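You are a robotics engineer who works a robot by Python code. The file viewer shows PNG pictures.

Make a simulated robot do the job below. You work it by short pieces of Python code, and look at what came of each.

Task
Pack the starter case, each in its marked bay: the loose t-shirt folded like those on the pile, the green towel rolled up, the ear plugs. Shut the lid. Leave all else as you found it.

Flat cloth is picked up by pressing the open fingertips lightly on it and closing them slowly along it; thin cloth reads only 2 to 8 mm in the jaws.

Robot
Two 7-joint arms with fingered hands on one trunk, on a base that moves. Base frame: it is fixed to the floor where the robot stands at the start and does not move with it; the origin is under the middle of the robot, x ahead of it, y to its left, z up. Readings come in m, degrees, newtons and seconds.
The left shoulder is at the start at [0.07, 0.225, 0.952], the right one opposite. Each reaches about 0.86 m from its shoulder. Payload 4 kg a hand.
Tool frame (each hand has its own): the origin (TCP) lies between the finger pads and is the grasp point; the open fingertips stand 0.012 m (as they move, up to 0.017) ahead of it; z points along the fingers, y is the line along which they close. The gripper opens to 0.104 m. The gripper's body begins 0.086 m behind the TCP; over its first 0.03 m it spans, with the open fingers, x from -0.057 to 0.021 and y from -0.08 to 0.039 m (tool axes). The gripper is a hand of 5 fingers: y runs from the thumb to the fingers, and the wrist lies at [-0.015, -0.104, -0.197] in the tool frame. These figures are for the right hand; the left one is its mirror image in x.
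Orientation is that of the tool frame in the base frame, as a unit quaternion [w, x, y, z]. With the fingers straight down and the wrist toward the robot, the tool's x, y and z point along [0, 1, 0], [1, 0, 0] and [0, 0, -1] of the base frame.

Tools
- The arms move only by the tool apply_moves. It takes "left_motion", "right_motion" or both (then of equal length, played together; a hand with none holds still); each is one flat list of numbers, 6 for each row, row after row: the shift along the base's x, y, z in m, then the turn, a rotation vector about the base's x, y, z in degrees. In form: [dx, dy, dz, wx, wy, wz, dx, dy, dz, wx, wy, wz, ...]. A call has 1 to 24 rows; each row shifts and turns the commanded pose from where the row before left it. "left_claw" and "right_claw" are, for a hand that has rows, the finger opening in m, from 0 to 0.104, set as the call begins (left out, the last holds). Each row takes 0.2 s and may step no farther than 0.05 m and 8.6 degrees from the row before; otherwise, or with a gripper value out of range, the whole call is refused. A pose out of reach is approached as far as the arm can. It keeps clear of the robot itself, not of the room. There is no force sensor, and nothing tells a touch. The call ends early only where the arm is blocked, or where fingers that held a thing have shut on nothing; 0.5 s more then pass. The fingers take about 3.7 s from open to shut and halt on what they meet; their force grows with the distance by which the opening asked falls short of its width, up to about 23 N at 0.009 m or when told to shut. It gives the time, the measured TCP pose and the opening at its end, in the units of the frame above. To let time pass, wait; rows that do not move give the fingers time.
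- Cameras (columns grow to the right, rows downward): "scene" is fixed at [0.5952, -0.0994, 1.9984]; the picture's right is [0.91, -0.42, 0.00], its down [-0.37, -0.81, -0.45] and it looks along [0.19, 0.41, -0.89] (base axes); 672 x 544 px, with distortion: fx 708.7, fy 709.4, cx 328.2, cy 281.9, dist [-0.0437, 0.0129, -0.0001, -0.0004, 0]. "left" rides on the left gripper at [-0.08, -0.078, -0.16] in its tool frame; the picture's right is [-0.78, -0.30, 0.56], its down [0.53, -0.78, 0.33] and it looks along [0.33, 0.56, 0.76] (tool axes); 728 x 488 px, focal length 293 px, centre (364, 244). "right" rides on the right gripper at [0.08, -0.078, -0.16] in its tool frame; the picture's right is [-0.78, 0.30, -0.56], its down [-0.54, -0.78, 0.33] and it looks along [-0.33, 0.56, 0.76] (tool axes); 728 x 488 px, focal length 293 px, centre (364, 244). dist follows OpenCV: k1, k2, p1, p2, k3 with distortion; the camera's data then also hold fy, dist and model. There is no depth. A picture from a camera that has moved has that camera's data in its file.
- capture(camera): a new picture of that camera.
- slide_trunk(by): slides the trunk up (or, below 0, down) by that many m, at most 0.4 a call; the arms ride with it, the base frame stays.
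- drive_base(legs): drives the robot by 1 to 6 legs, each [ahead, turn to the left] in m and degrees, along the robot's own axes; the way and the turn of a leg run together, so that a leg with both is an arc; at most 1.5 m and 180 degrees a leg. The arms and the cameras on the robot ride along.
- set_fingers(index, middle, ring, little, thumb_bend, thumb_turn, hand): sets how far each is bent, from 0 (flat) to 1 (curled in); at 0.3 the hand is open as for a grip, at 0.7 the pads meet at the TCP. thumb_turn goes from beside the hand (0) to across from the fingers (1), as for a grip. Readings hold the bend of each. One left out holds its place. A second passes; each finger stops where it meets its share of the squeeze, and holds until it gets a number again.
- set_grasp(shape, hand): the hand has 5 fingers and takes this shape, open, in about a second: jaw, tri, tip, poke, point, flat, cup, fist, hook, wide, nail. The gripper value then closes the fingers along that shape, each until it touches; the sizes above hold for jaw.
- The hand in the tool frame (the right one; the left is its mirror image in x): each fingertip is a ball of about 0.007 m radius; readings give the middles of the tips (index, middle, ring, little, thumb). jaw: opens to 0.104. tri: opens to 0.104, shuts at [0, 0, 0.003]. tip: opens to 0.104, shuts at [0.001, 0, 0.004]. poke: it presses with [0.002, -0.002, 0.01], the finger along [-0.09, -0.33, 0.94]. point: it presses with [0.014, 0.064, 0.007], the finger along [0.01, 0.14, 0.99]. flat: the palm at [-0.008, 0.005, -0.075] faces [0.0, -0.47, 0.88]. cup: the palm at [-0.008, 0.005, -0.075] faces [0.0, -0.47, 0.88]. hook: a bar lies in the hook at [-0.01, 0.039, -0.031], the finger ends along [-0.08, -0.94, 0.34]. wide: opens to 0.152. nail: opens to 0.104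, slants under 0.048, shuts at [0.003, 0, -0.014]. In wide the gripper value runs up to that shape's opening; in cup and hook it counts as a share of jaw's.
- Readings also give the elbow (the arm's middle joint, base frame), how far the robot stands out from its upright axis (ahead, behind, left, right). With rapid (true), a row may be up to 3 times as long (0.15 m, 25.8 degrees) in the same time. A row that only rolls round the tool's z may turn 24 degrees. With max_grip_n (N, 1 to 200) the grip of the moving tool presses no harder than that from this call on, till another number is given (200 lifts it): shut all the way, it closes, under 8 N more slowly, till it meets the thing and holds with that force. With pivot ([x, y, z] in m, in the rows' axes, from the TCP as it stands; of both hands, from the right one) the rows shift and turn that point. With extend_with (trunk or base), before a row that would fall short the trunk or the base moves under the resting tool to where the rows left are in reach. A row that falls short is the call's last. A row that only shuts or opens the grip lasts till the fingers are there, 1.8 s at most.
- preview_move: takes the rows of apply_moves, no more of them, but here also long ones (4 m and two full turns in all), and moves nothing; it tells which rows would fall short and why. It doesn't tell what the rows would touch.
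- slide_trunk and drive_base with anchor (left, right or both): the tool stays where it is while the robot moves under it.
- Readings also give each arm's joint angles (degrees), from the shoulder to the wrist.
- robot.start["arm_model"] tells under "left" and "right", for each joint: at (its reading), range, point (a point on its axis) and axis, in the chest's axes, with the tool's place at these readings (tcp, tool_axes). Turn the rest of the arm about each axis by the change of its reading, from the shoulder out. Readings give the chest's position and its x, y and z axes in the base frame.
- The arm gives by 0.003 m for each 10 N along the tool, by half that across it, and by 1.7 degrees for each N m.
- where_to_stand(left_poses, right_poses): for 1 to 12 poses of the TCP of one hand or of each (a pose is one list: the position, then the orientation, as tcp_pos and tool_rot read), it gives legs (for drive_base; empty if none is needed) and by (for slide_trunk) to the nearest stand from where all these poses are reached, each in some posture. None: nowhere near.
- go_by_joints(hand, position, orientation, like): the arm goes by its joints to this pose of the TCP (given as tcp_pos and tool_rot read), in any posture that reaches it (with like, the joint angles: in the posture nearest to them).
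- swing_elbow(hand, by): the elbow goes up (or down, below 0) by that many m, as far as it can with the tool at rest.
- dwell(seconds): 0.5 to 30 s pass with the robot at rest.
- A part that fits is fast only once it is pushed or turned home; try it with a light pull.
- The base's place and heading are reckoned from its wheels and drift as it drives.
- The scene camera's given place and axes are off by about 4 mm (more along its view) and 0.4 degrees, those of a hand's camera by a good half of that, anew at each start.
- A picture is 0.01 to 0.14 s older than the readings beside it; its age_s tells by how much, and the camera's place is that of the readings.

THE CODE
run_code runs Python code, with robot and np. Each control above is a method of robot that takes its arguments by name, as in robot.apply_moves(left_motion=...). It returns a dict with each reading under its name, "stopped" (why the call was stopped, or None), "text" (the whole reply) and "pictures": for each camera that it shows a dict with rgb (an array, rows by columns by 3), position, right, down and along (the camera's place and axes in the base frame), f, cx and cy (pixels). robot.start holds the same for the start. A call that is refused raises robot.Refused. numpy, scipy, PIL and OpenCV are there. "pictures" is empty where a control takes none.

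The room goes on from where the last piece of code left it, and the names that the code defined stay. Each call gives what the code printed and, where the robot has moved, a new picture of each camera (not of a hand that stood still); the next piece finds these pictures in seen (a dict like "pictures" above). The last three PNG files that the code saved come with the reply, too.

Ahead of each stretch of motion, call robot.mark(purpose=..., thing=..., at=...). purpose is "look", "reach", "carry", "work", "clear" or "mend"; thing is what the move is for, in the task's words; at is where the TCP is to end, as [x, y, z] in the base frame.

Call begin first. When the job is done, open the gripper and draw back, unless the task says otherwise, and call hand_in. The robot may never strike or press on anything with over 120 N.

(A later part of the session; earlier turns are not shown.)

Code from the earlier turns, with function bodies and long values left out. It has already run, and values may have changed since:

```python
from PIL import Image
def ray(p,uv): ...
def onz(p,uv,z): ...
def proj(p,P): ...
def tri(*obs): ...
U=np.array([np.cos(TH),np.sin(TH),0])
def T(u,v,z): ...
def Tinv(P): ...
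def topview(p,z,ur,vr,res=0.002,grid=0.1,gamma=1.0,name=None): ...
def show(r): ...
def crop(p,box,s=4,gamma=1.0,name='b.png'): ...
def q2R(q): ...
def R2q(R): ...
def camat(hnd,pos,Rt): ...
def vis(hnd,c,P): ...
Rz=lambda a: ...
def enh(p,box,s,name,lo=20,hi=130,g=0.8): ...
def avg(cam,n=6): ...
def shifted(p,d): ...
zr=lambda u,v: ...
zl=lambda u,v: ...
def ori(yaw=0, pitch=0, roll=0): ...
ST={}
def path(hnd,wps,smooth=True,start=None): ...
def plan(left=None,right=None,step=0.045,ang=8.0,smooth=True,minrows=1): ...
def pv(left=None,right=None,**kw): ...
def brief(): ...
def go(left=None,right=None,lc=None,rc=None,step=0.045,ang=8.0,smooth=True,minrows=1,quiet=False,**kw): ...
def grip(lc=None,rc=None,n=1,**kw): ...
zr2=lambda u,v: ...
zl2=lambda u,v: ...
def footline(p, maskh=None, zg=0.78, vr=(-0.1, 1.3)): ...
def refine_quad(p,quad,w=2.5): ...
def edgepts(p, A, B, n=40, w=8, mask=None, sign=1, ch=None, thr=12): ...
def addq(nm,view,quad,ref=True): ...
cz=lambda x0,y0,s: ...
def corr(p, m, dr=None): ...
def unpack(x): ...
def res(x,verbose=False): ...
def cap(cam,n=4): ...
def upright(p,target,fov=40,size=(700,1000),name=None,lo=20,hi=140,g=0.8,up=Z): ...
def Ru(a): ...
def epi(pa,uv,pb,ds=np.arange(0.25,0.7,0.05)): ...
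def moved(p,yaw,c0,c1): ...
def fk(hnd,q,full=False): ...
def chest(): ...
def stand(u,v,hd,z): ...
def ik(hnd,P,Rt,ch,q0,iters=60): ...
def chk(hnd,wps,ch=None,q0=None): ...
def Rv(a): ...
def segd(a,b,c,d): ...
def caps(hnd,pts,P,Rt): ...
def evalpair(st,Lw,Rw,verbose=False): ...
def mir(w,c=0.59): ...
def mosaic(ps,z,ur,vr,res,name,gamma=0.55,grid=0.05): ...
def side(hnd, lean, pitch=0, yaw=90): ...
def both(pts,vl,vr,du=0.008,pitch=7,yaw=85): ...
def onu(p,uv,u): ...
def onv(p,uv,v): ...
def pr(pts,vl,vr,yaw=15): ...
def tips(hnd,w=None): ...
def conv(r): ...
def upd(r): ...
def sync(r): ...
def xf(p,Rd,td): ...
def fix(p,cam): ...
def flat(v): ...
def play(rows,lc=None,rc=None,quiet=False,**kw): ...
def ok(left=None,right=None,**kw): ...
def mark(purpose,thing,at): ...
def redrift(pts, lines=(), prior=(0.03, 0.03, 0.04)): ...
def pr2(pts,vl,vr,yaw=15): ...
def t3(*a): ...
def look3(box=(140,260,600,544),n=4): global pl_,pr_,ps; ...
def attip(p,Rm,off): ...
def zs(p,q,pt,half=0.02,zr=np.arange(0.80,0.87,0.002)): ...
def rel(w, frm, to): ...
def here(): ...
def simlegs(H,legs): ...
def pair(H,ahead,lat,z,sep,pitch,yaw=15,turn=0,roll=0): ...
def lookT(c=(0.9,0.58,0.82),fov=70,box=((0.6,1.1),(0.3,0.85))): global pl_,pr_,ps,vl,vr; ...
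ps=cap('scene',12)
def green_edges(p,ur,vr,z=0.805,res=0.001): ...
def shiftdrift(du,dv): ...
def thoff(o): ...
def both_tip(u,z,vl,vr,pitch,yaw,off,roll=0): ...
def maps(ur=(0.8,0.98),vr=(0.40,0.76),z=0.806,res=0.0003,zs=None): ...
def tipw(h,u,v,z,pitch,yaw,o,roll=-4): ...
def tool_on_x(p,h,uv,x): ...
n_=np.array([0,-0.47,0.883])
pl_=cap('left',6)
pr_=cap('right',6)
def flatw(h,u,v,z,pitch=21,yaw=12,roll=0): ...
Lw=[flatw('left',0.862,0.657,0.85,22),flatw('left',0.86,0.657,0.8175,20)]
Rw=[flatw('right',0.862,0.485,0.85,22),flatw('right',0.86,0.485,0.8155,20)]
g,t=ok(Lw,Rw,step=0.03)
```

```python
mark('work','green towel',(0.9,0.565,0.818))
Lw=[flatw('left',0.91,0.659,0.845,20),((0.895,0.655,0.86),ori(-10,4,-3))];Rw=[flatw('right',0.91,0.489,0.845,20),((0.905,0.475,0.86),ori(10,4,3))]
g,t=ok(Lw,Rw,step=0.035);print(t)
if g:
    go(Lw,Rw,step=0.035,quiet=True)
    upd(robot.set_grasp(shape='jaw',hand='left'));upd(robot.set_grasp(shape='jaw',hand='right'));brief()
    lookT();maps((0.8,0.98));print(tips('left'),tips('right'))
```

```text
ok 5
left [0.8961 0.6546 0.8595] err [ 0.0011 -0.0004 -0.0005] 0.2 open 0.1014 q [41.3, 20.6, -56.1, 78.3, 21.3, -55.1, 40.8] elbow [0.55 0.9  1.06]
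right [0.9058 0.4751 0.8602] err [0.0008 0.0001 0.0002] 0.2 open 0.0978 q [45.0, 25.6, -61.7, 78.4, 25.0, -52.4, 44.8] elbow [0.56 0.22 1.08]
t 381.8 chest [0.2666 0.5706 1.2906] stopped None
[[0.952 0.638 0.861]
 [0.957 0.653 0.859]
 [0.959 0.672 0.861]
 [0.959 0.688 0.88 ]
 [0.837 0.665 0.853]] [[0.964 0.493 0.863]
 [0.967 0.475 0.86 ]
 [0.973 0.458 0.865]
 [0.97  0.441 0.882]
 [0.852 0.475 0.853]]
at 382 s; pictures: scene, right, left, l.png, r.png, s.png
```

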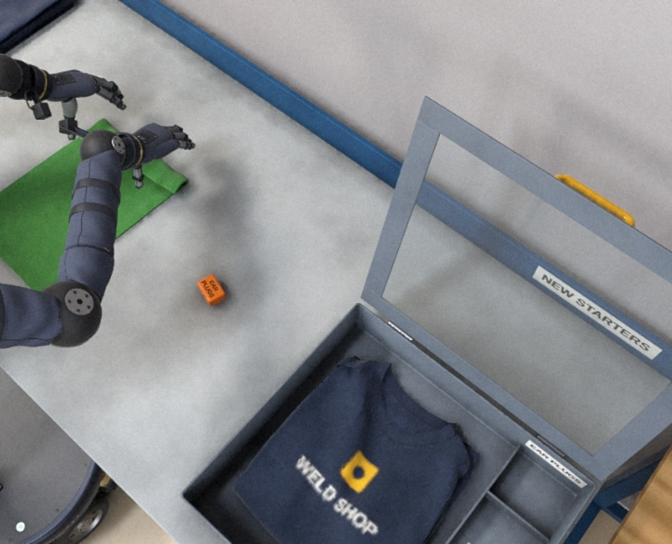

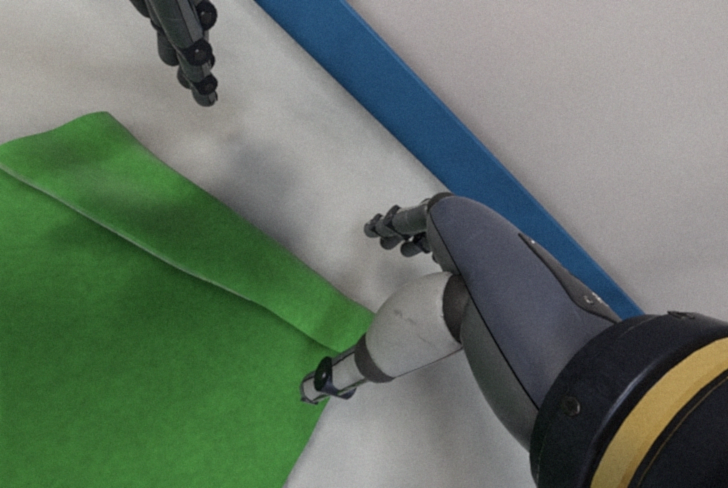

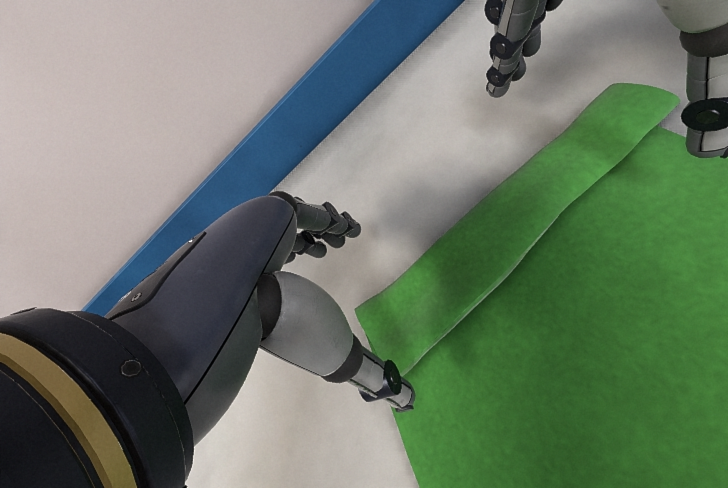

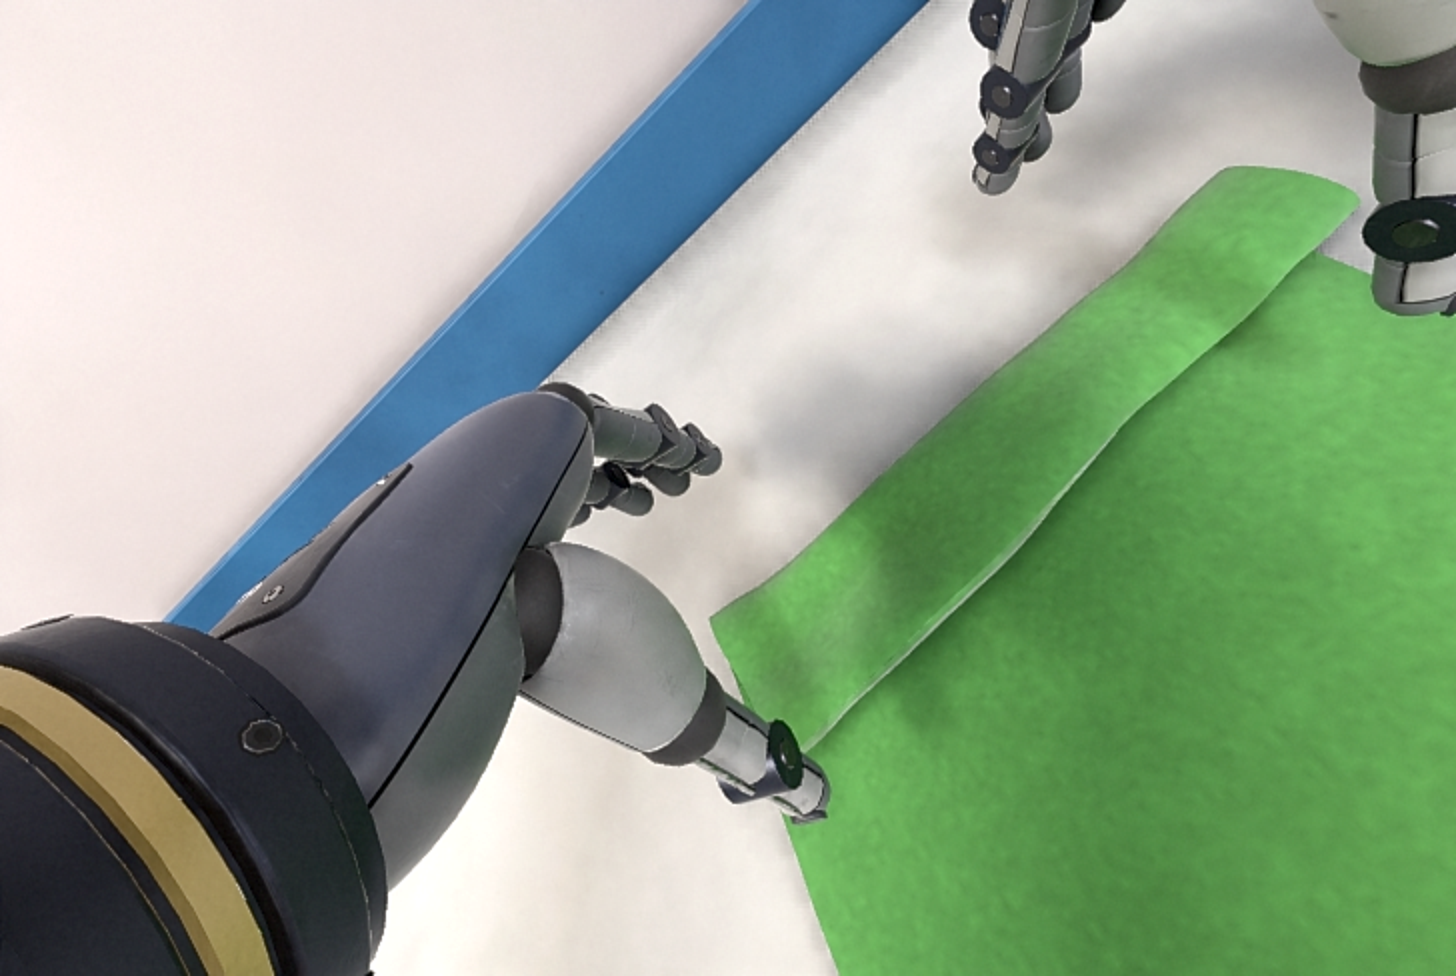

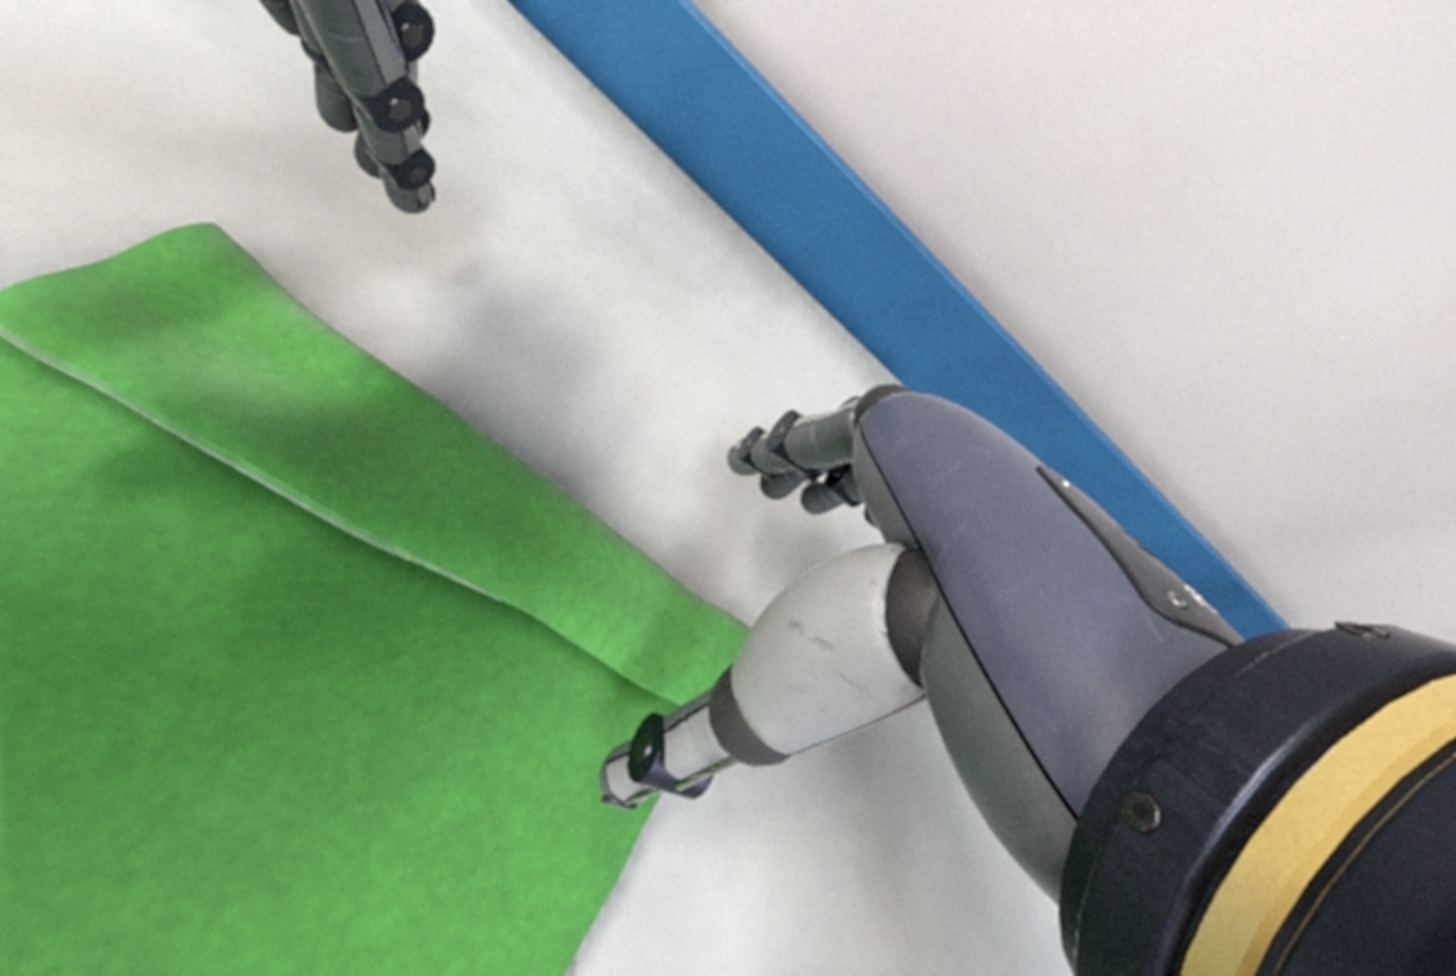

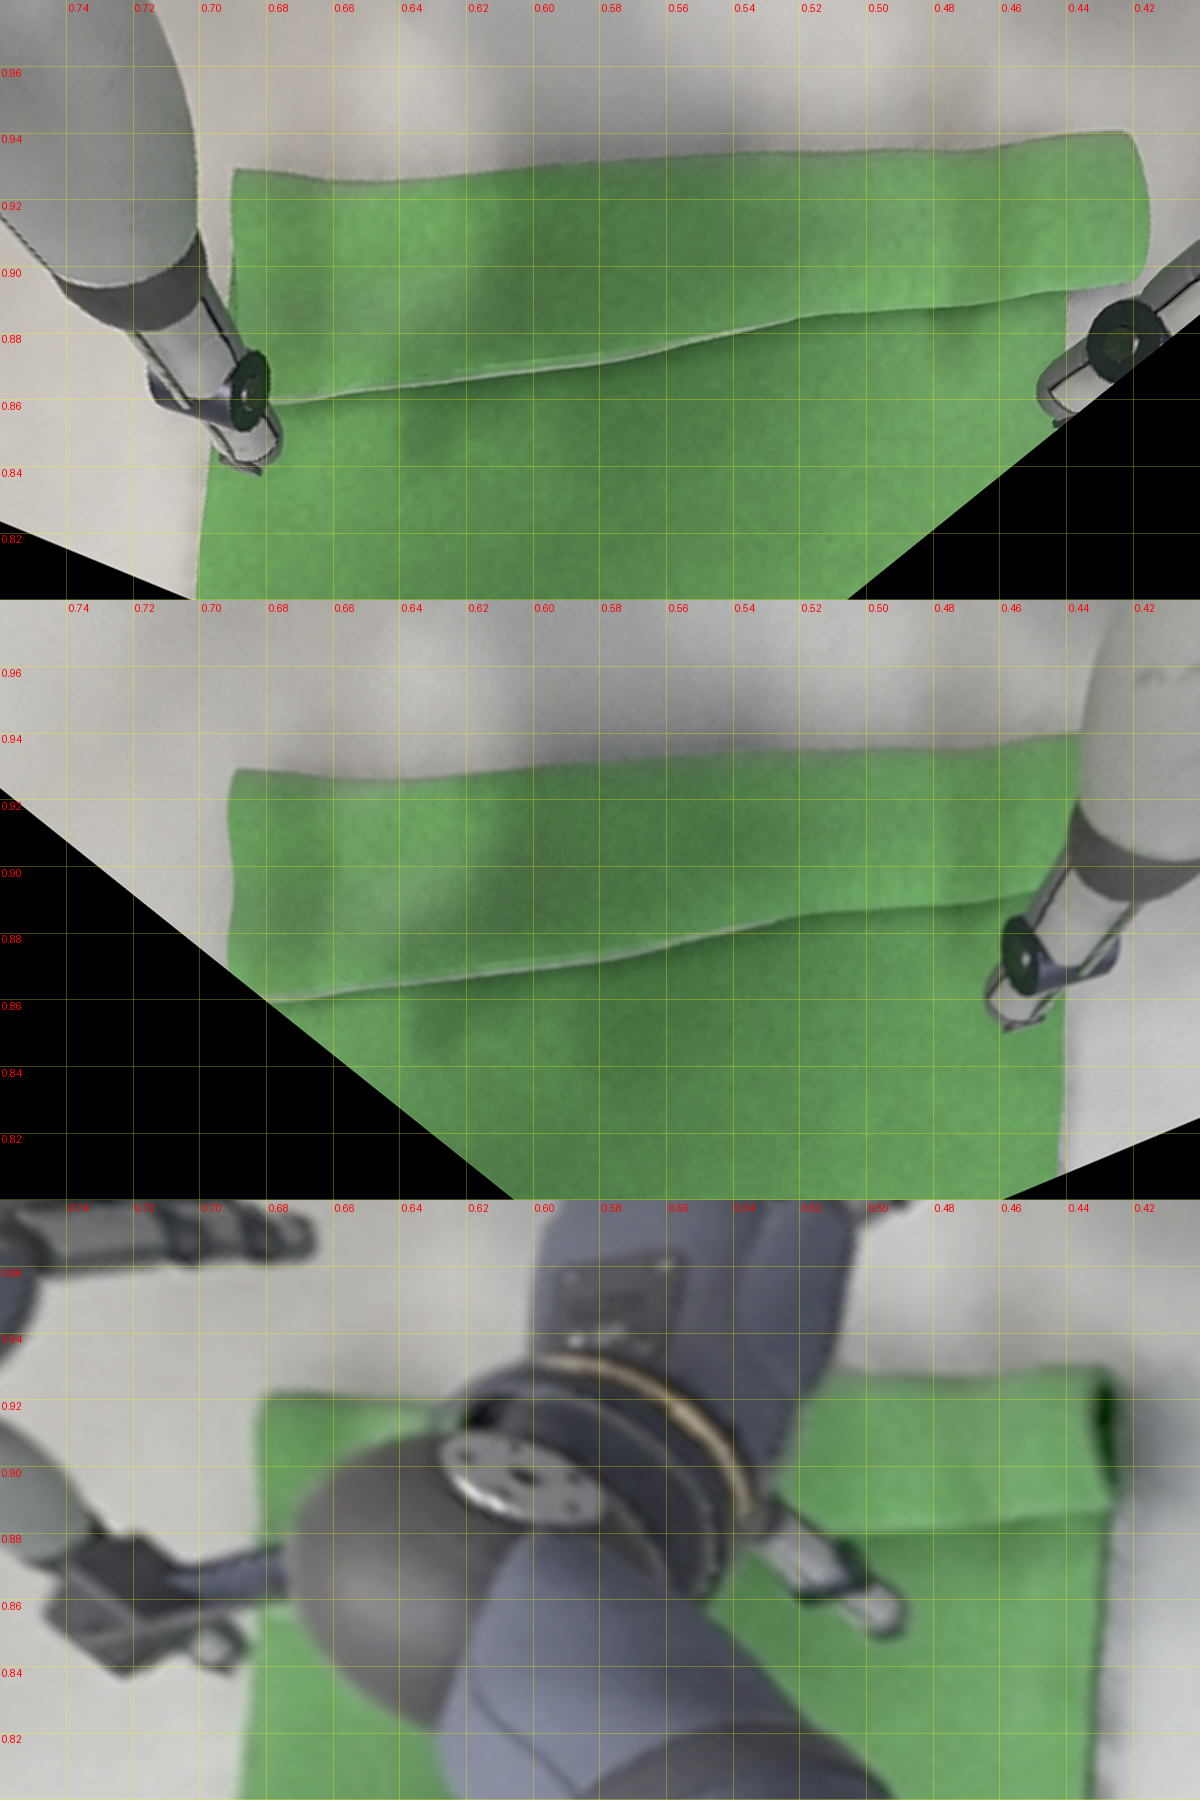

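```python
Lw=[tipw('left',0.845,0.651,0.8148,-1,10,0.087,-3)];Rw=[tipw('right',0.839,0.480,0.8145,-1,10,0.087,-3)]
g,t=ok(Lw,Rw,step=0.015);print(t)
if g:
    go(Lw,Rw,lc=0.087,rc=0.087,step=0.015,minrows=4);print(tips('left'),tips('right'))
    Lw=[tipw('left',0.888,0.652,0.8148,1,10,0.044,-3),tipw('left',0.929,0.654,0.8148,9,10,0.002,-3)]
    Rw=[tipw('right',0.882,0.479,0.8145,1,10,0.044,-3),tipw('right',0.923,0.477,0.8145,9,10,0.002,-3)]
    rows=plan(Lw,Rw,step=0.003,ang=50,smooth=False,minrows=15);print(len(rows['left']))
    play(rows,0,0);lookT();print(tips('left'),tips('right'))
```

```text
ok 4
left [0.8963 0.6422 0.8168] err [ 0.001  -0.0001 -0.0001] 0.3 open 0.0883 q [42.2, 15.2, -57.3, 67.2, 23.8, -53.0, 37.6] elbow [0.56 0.87 1.06]
right [0.8897 0.489  0.818 ] err [0.0004 0.0003 0.0014] 0.4 open 0.0883 q [43.8, 21.5, -62.9, 72.1, 26.5, -52.4, 43.3] elbow [0.57 0.25 1.07]
t 383.8 chest [0.2665 0.5706 1.2906] stopped None
[[0.944 0.627 0.811]
 [0.948 0.643 0.811]
 [0.951 0.659 0.814]
 [0.954 0.677 0.83 ]
 [0.845 0.651 0.814]] [[0.939 0.504 0.813]
 [0.942 0.488 0.811]
 [0.945 0.471 0.815]
 [0.948 0.456 0.83 ]
 [0.84  0.479 0.816]]
15
left [0.9374 0.6517 0.8206] err [ 0.0006 -0.0011  0.0015] 0.3 open 0.0 q [41.6, 14.6, -55.5, 62.4, 16.7, -40.7, 39.0] elbow [0.55 0.87 1.06]
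right [0.9307 0.479  0.8208] err [-0.0002  0.0008  0.002 ] 0.3 open 0.0 q [42.4, 20.8, -60.6, 67.3, 17.8, -40.9, 45.7] elbow [0.56 0.25 1.06]
t 387.4 chest [0.266  0.5705 1.2907] stopped None
[[0.943 0.644 0.817]
 [0.945 0.662 0.816]
 [0.943 0.678 0.819]
 [0.945 0.694 0.83 ]
 [0.921 0.655 0.815]] [[0.933 0.485 0.818]
 [0.934 0.469 0.815]
 [0.936 0.453 0.818]
 [0.978 0.442 0.837]
 [0.914 0.476 0.815]]
at 388 s; pictures: scene, right, left, l.png, r.png, s.png
```

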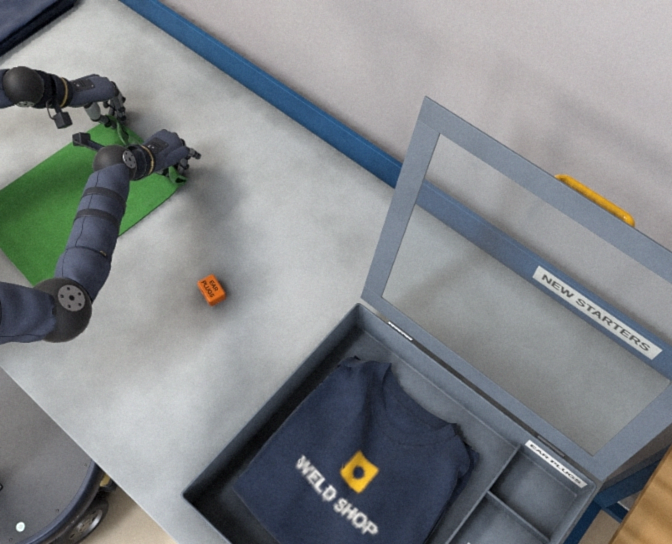

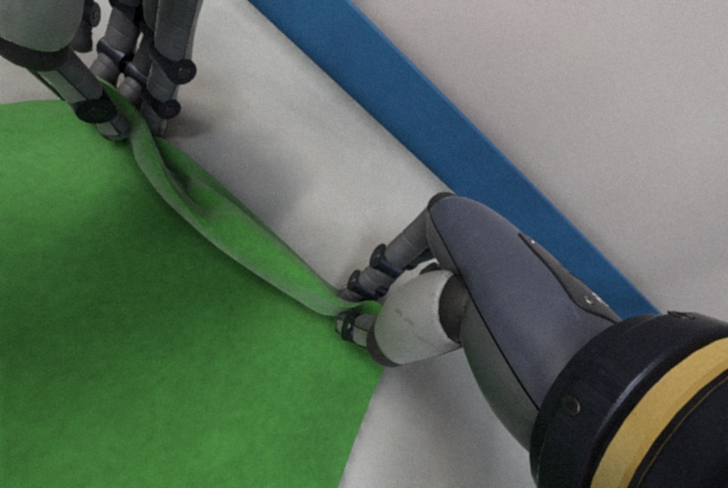

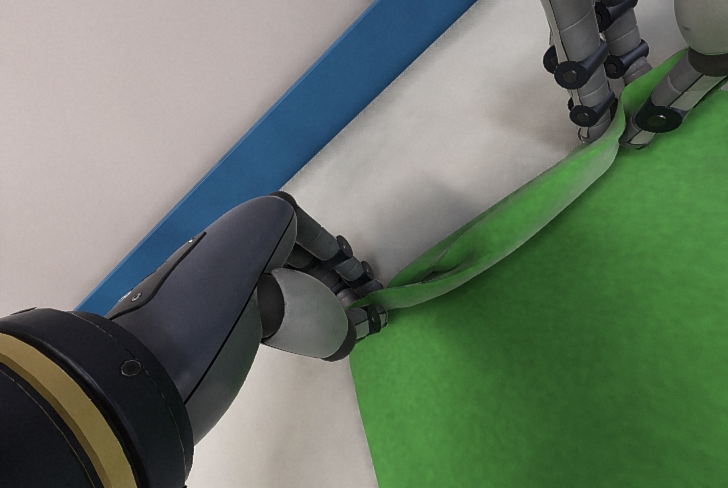

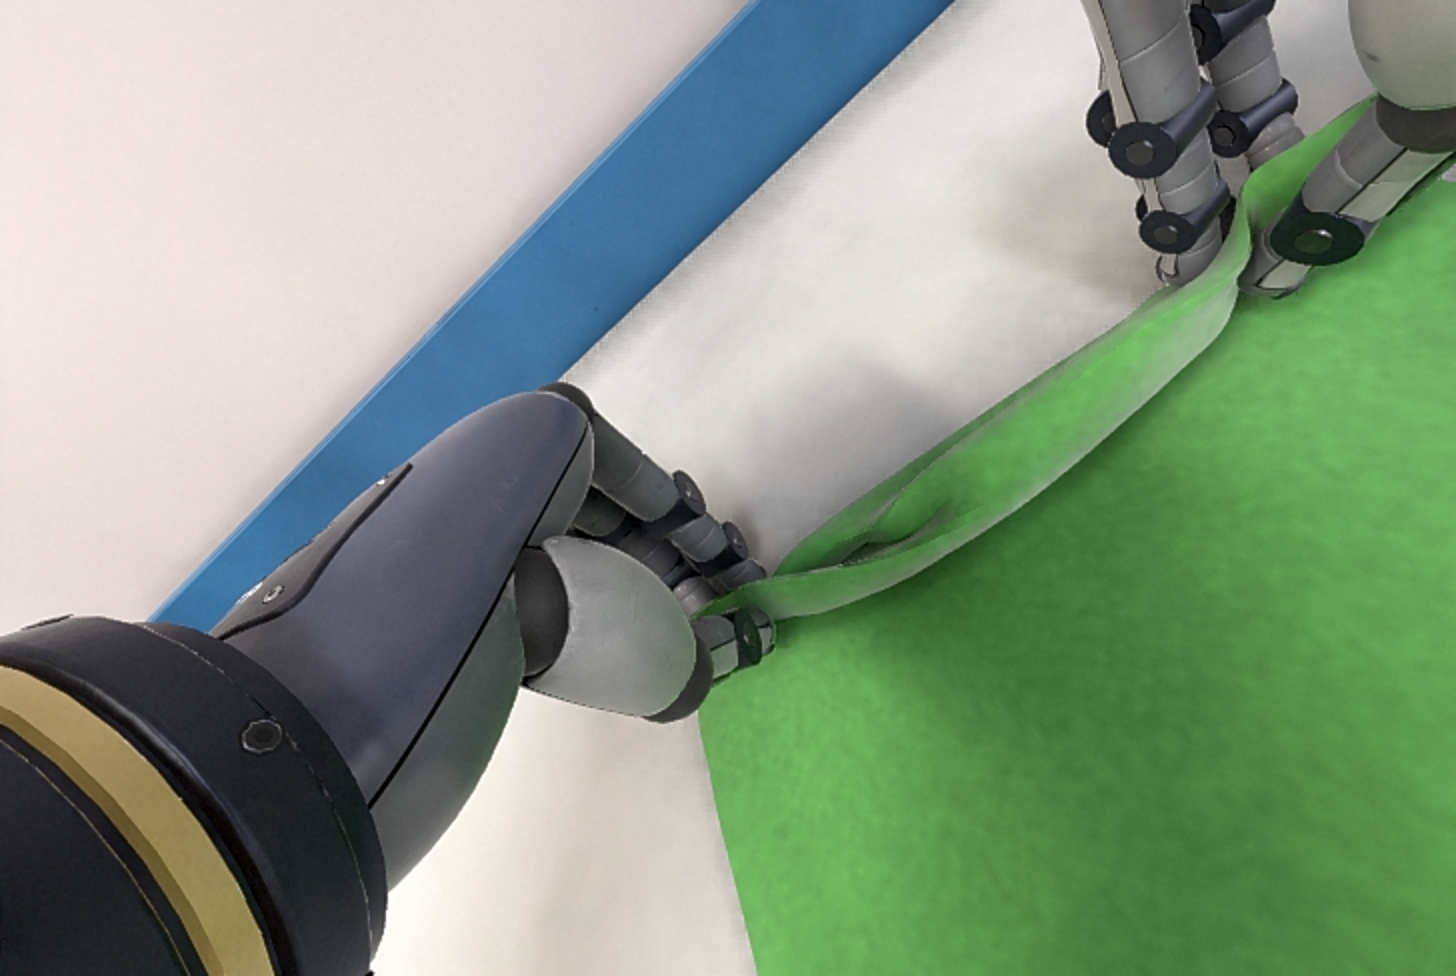

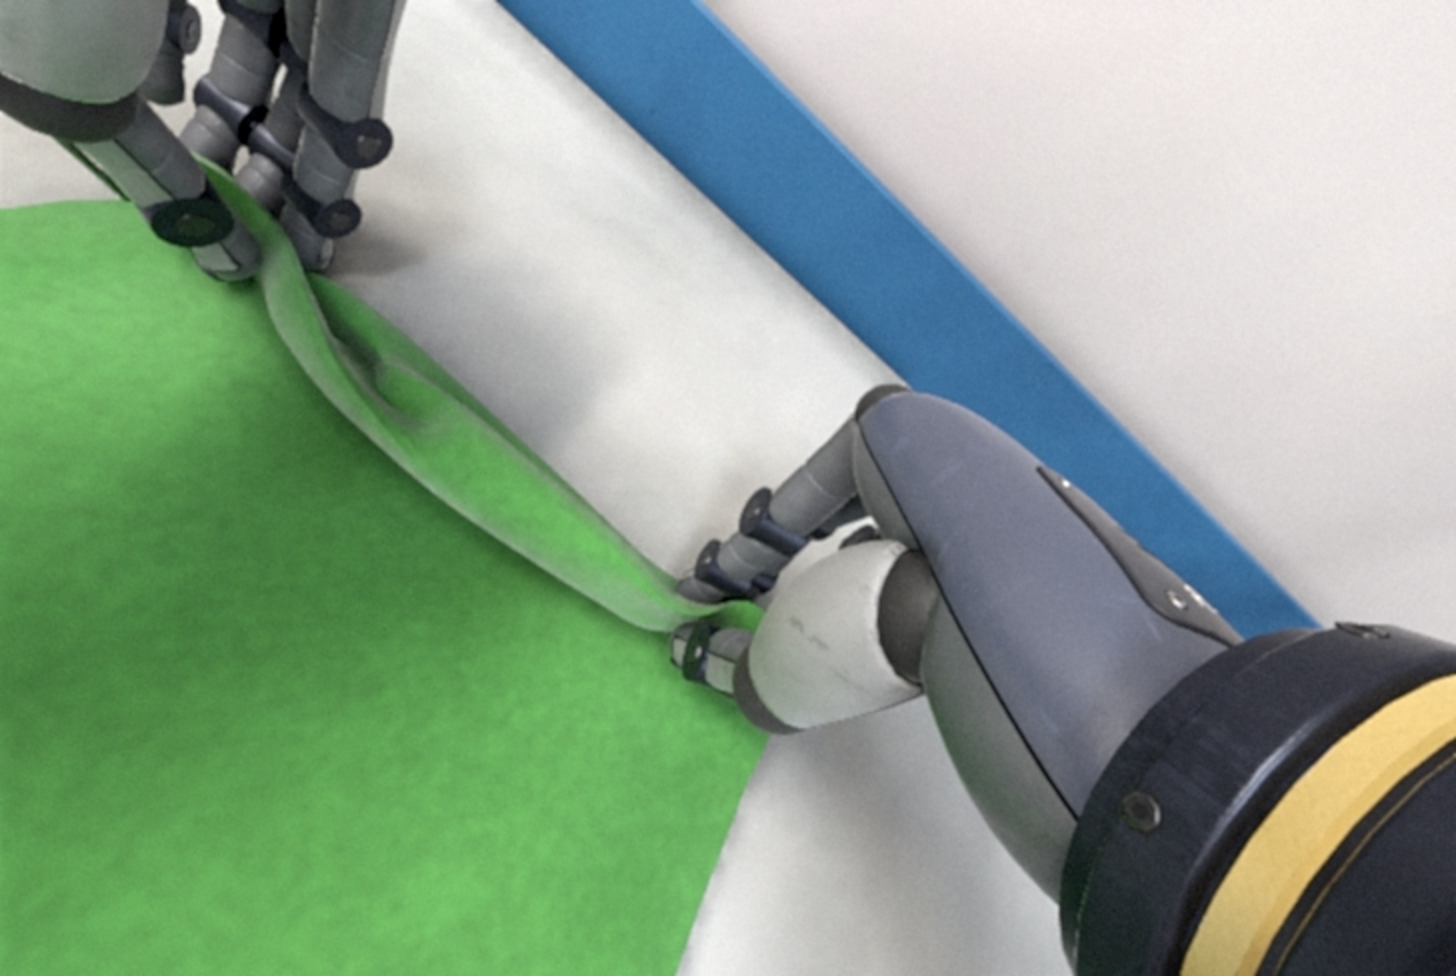

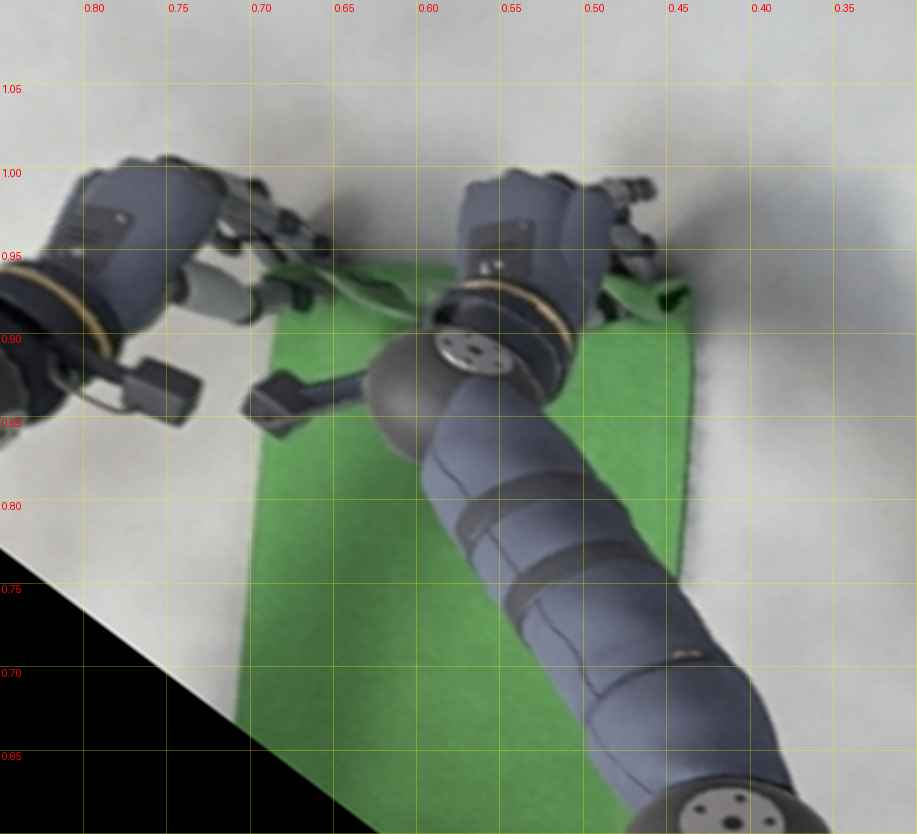

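```python
Lw=[((0.936,0.654,0.834),ori(-10,20,-3)),((0.922,0.656,0.840),ori(-10,35,-2)),((0.903,0.656,0.8315),ori(-10,50,0))]
Rw=[((0.930,0.476,0.834),ori(10,20,3)),((0.916,0.474,0.840),ori(10,35,2)),((0.897,0.474,0.8315),ori(10,50,0))]
print(evalpair(here(),Lw,Rw));g,t=ok(Lw,Rw,step=0.01,ang=6);print(t)
if g:
    go(Lw,Rw,step=0.01,ang=6);lookT();print(tips('left'),tips('right'))
    vl=upright(pl_,T(0.89,0.58,0.82),30,(1500,560),None,20,190);vr=upright(pr_,T(0.89,0.55,0.82),30,(1500,560),None,20,190)
    Image.fromarray(np.vstack([vl['rgb'],vr['rgb']])).save('l.png');upright(ps,T(0.9,0.57,0.82),9,(1400,900),'r.png',20,190,up=U)
```

```text
(np.float64(0.0), np.float64(0.02), np.float64(0.553))
ok 7
left [0.9032 0.6554 0.8317] err [ 0.0002 -0.0006  0.0002] 0.1 open 0.0 q [18.3, 14.2, -45.7, 68.2, -93.8, -27.9, 122.1] elbow [0.45 0.87 0.99]
right [0.8971 0.4751 0.832 ] err [0.0001 0.0011 0.0005] 0.3 open 0.0 q [11.8, 12.9, -34.3, 72.0, -101.7, -21.7, 122.6] elbow [0.42 0.29 0.98]
t 390.6 chest [0.2662 0.5711 1.2894] stopped None
[[0.909 0.647 0.833]
 [0.911 0.666 0.83 ]
 [0.908 0.682 0.832]
 [0.903 0.699 0.84 ]
 [0.9   0.654 0.823]] [[0.9   0.481 0.831]
 [0.903 0.469 0.83 ]
 [0.903 0.449 0.831]
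 [0.921 0.436 0.87 ]
 [0.89  0.474 0.82 ]]
at 391 s; pictures: scene, right, left, s.png, l.png, r.png
```

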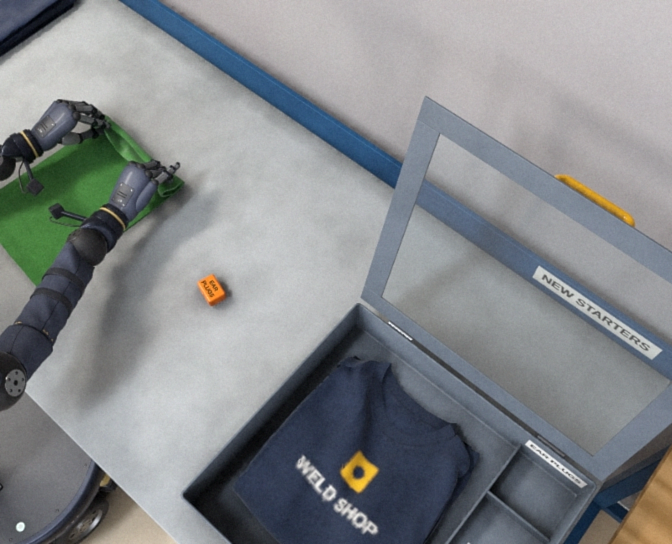

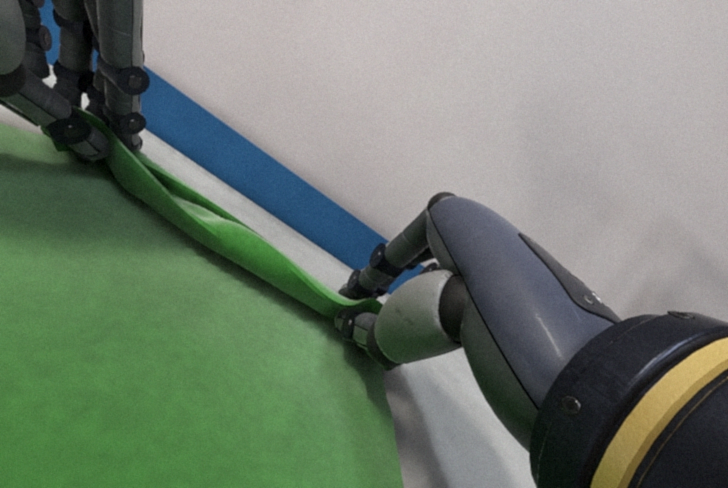

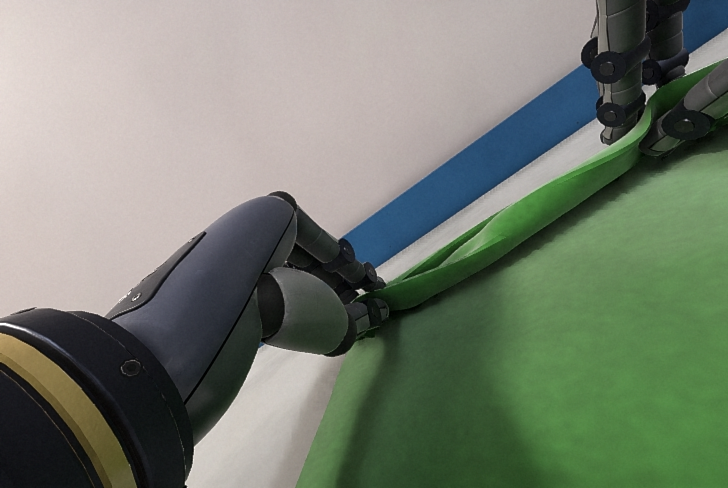

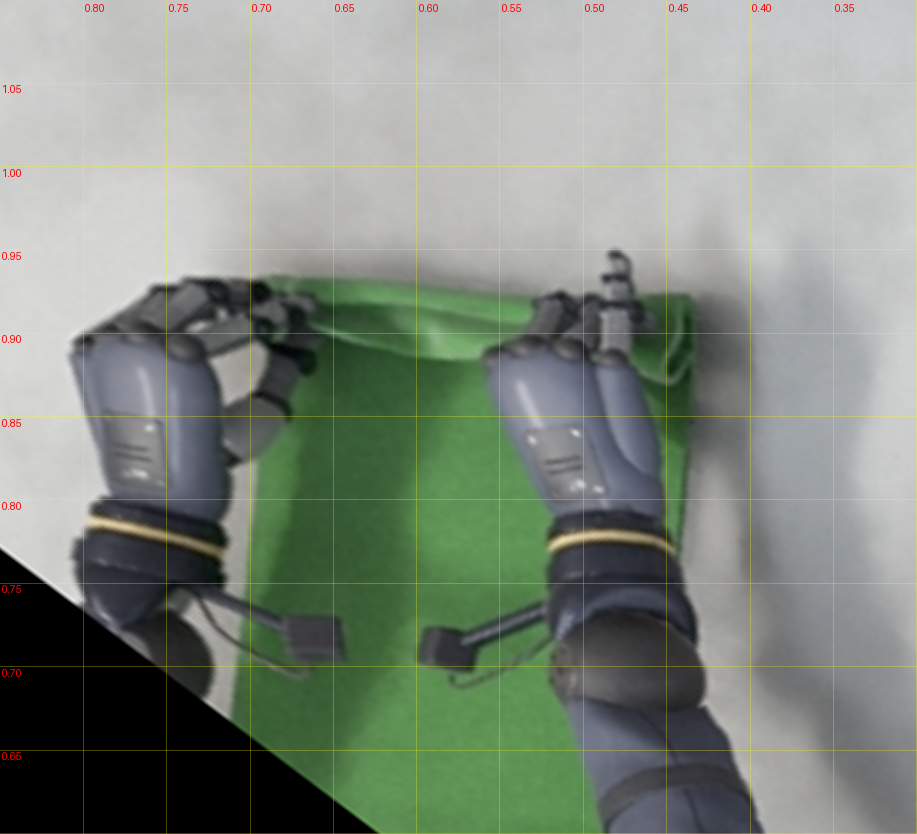

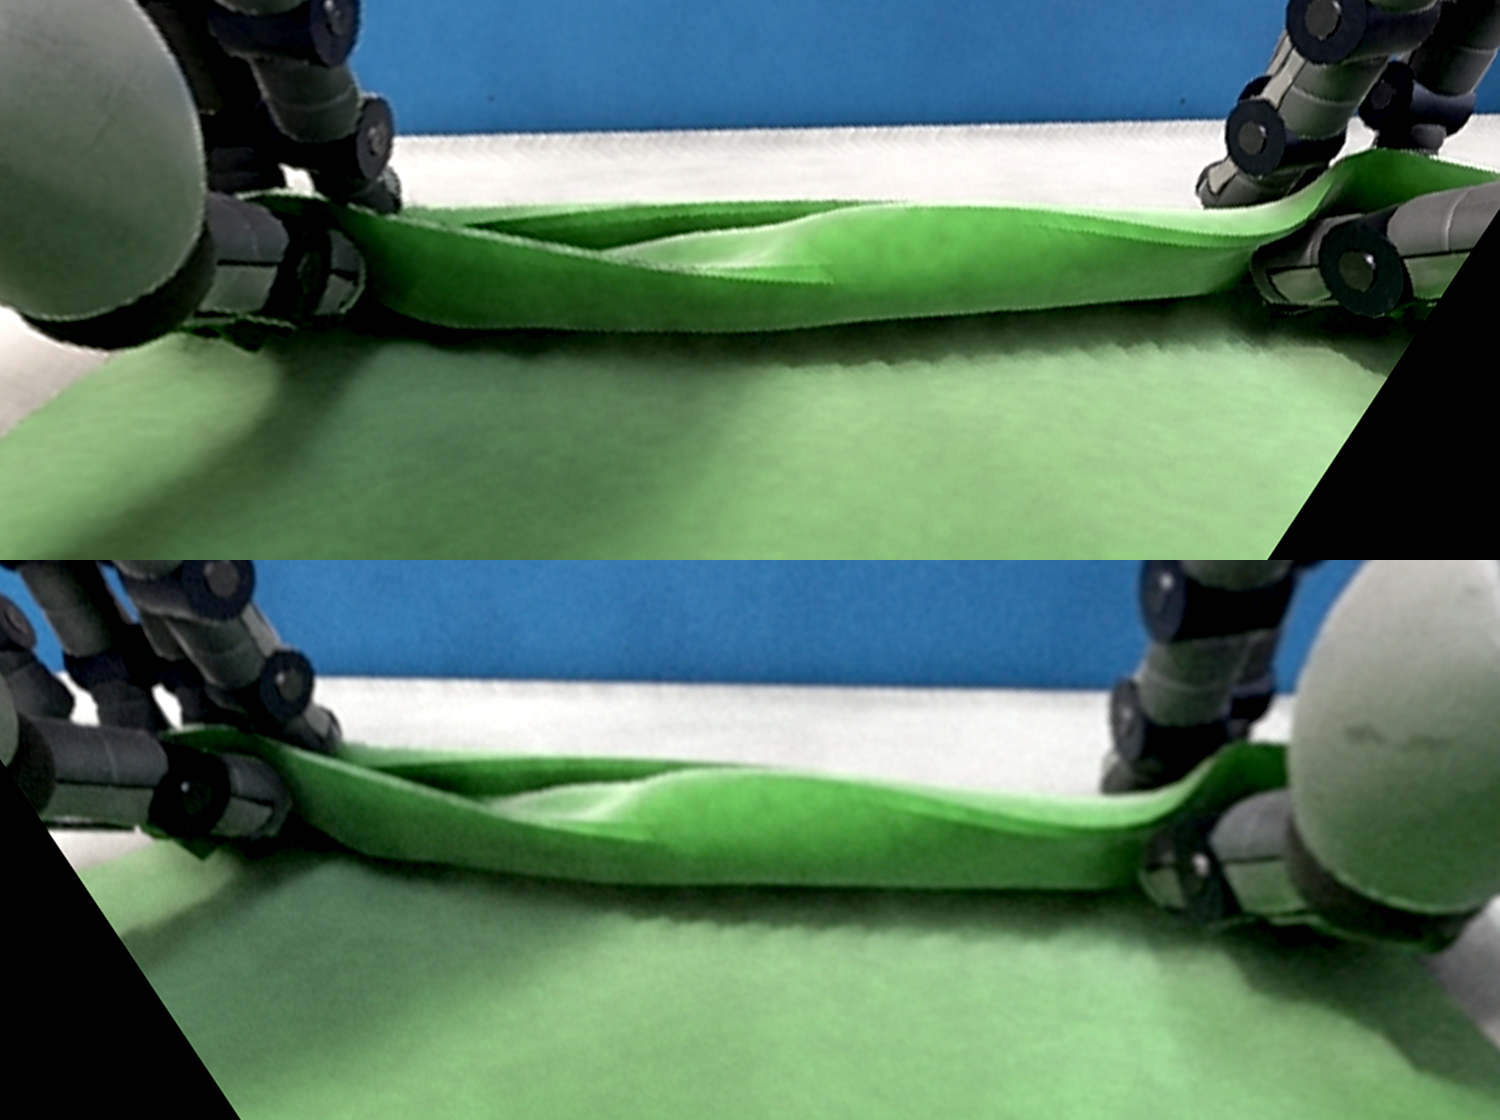

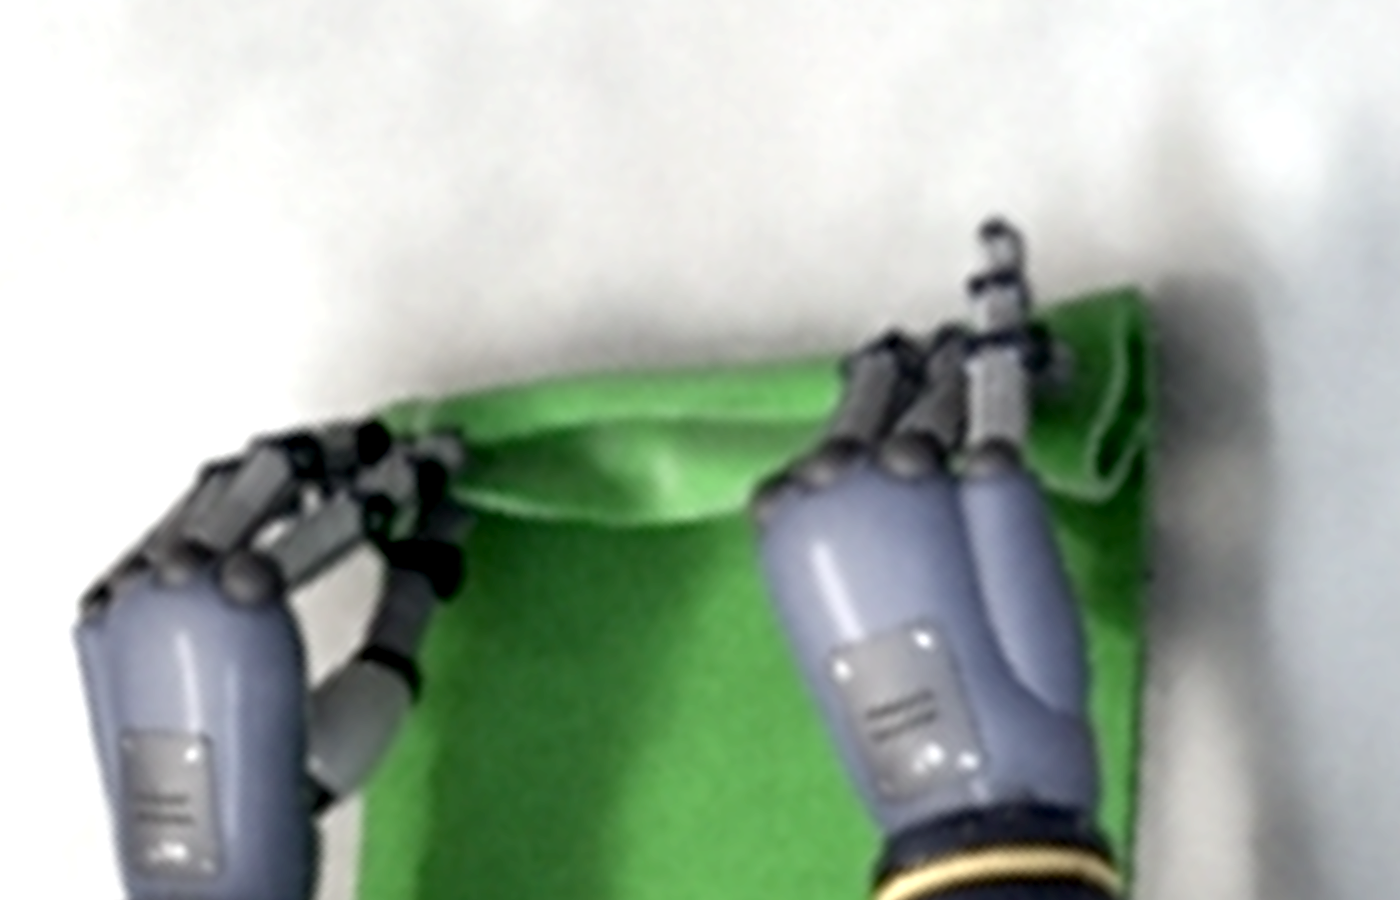

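```python
go([((0.890,0.656,0.8275),ori(-10,52,0))],[((0.888,0.474,0.829),ori(10,52,0))],minrows=3,quiet=True)
print(tips('left')[4],tips('right')[4])
Lw=[tipw('left',0.885,0.656,0.8185,52,10,0.016,0)];Rw=[tipw('right',0.881,0.473,0.8175,52,10,0.016,0)]
go(Lw,Rw,lc=0.016,rc=0.016,minrows=3);print(tips('left'),tips('right'))
Lw=[tipw('left',0.880,0.685,0.8185,52,10,0.016,0),tipw('left',0.876,0.716,0.819,52,10,0.016,0)];Rw=[tipw('right',0.876,0.442,0.8175,52,10,0.016,0),tipw('right',0.87,0.408,0.818,52,10,0.016,0)]
g,t=ok(Lw,Rw,step=0.012);print(t)
def lookR(u=0.89):
    global vl,vr
    lookT();vl=upright(pl_,T(u,0.58,0.82),34,(1500,520),None,20,190);vr=upright(pr_,T(u,0.55,0.82),34,(1500,520),None,20,190)
    Image.fromarray(np.vstack([vl['rgb'],vr['rgb']])).save('l.png');upright(ps,T(u,0.57,0.82),9,(1400,900),'r.png',20,190,up=U)
if g:
    go(Lw,Rw,step=0.012);lookR()
```

```text
[0.888 0.654 0.82 ] [0.882 0.473 0.819]
left [0.8927 0.6544 0.833 ] err [ 0.0007 -0.0004  0.0004] 0.3 open 0.0177 q [17.1, 15.2, -47.0, 69.6, -96.0, -30.3, 124.2] elbow [0.44 0.87 0.98]
right [0.8889 0.4749 0.8331] err [0.0008 0.0006 0.0015] 0.1 open 0.0161 q [11.5, 14.5, -37.1, 72.4, -104.7, -25.6, 127.0] elbow [0.42 0.28 0.98]
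t 392.8 chest [0.2665 0.5706 1.2894] stopped None
[[0.904 0.646 0.843]
 [0.908 0.663 0.843]
 [0.907 0.679 0.845]
 [0.901 0.697 0.854]
 [0.885 0.655 0.817]] [[0.9   0.483 0.842]
 [0.903 0.467 0.843]
 [0.902 0.449 0.845]
 [0.898 0.433 0.854]
 [0.881 0.473 0.818]]
ok 6
left [0.8832 0.7143 0.8336] err [ 0.0001 -0.0005  0.0005] 0.3 open 0.0163 q [15.4, 23.6, -46.9, 74.0, -96.8, -29.6, 130.3] elbow [0.43 0.92 1.  ]
right [0.8778 0.4103 0.8339] err [0.0008 0.0011 0.0018] 0.1 open 0.0154 q [9.6, 24.0, -37.8, 76.5, -104.7, -25.8, 134.3] elbow [0.41 0.22 0.99]
t 394.5 chest [0.2665 0.5707 1.2894] stopped None
at 394 s; pictures: scene, right, left, s.png, l.png, r.png
```

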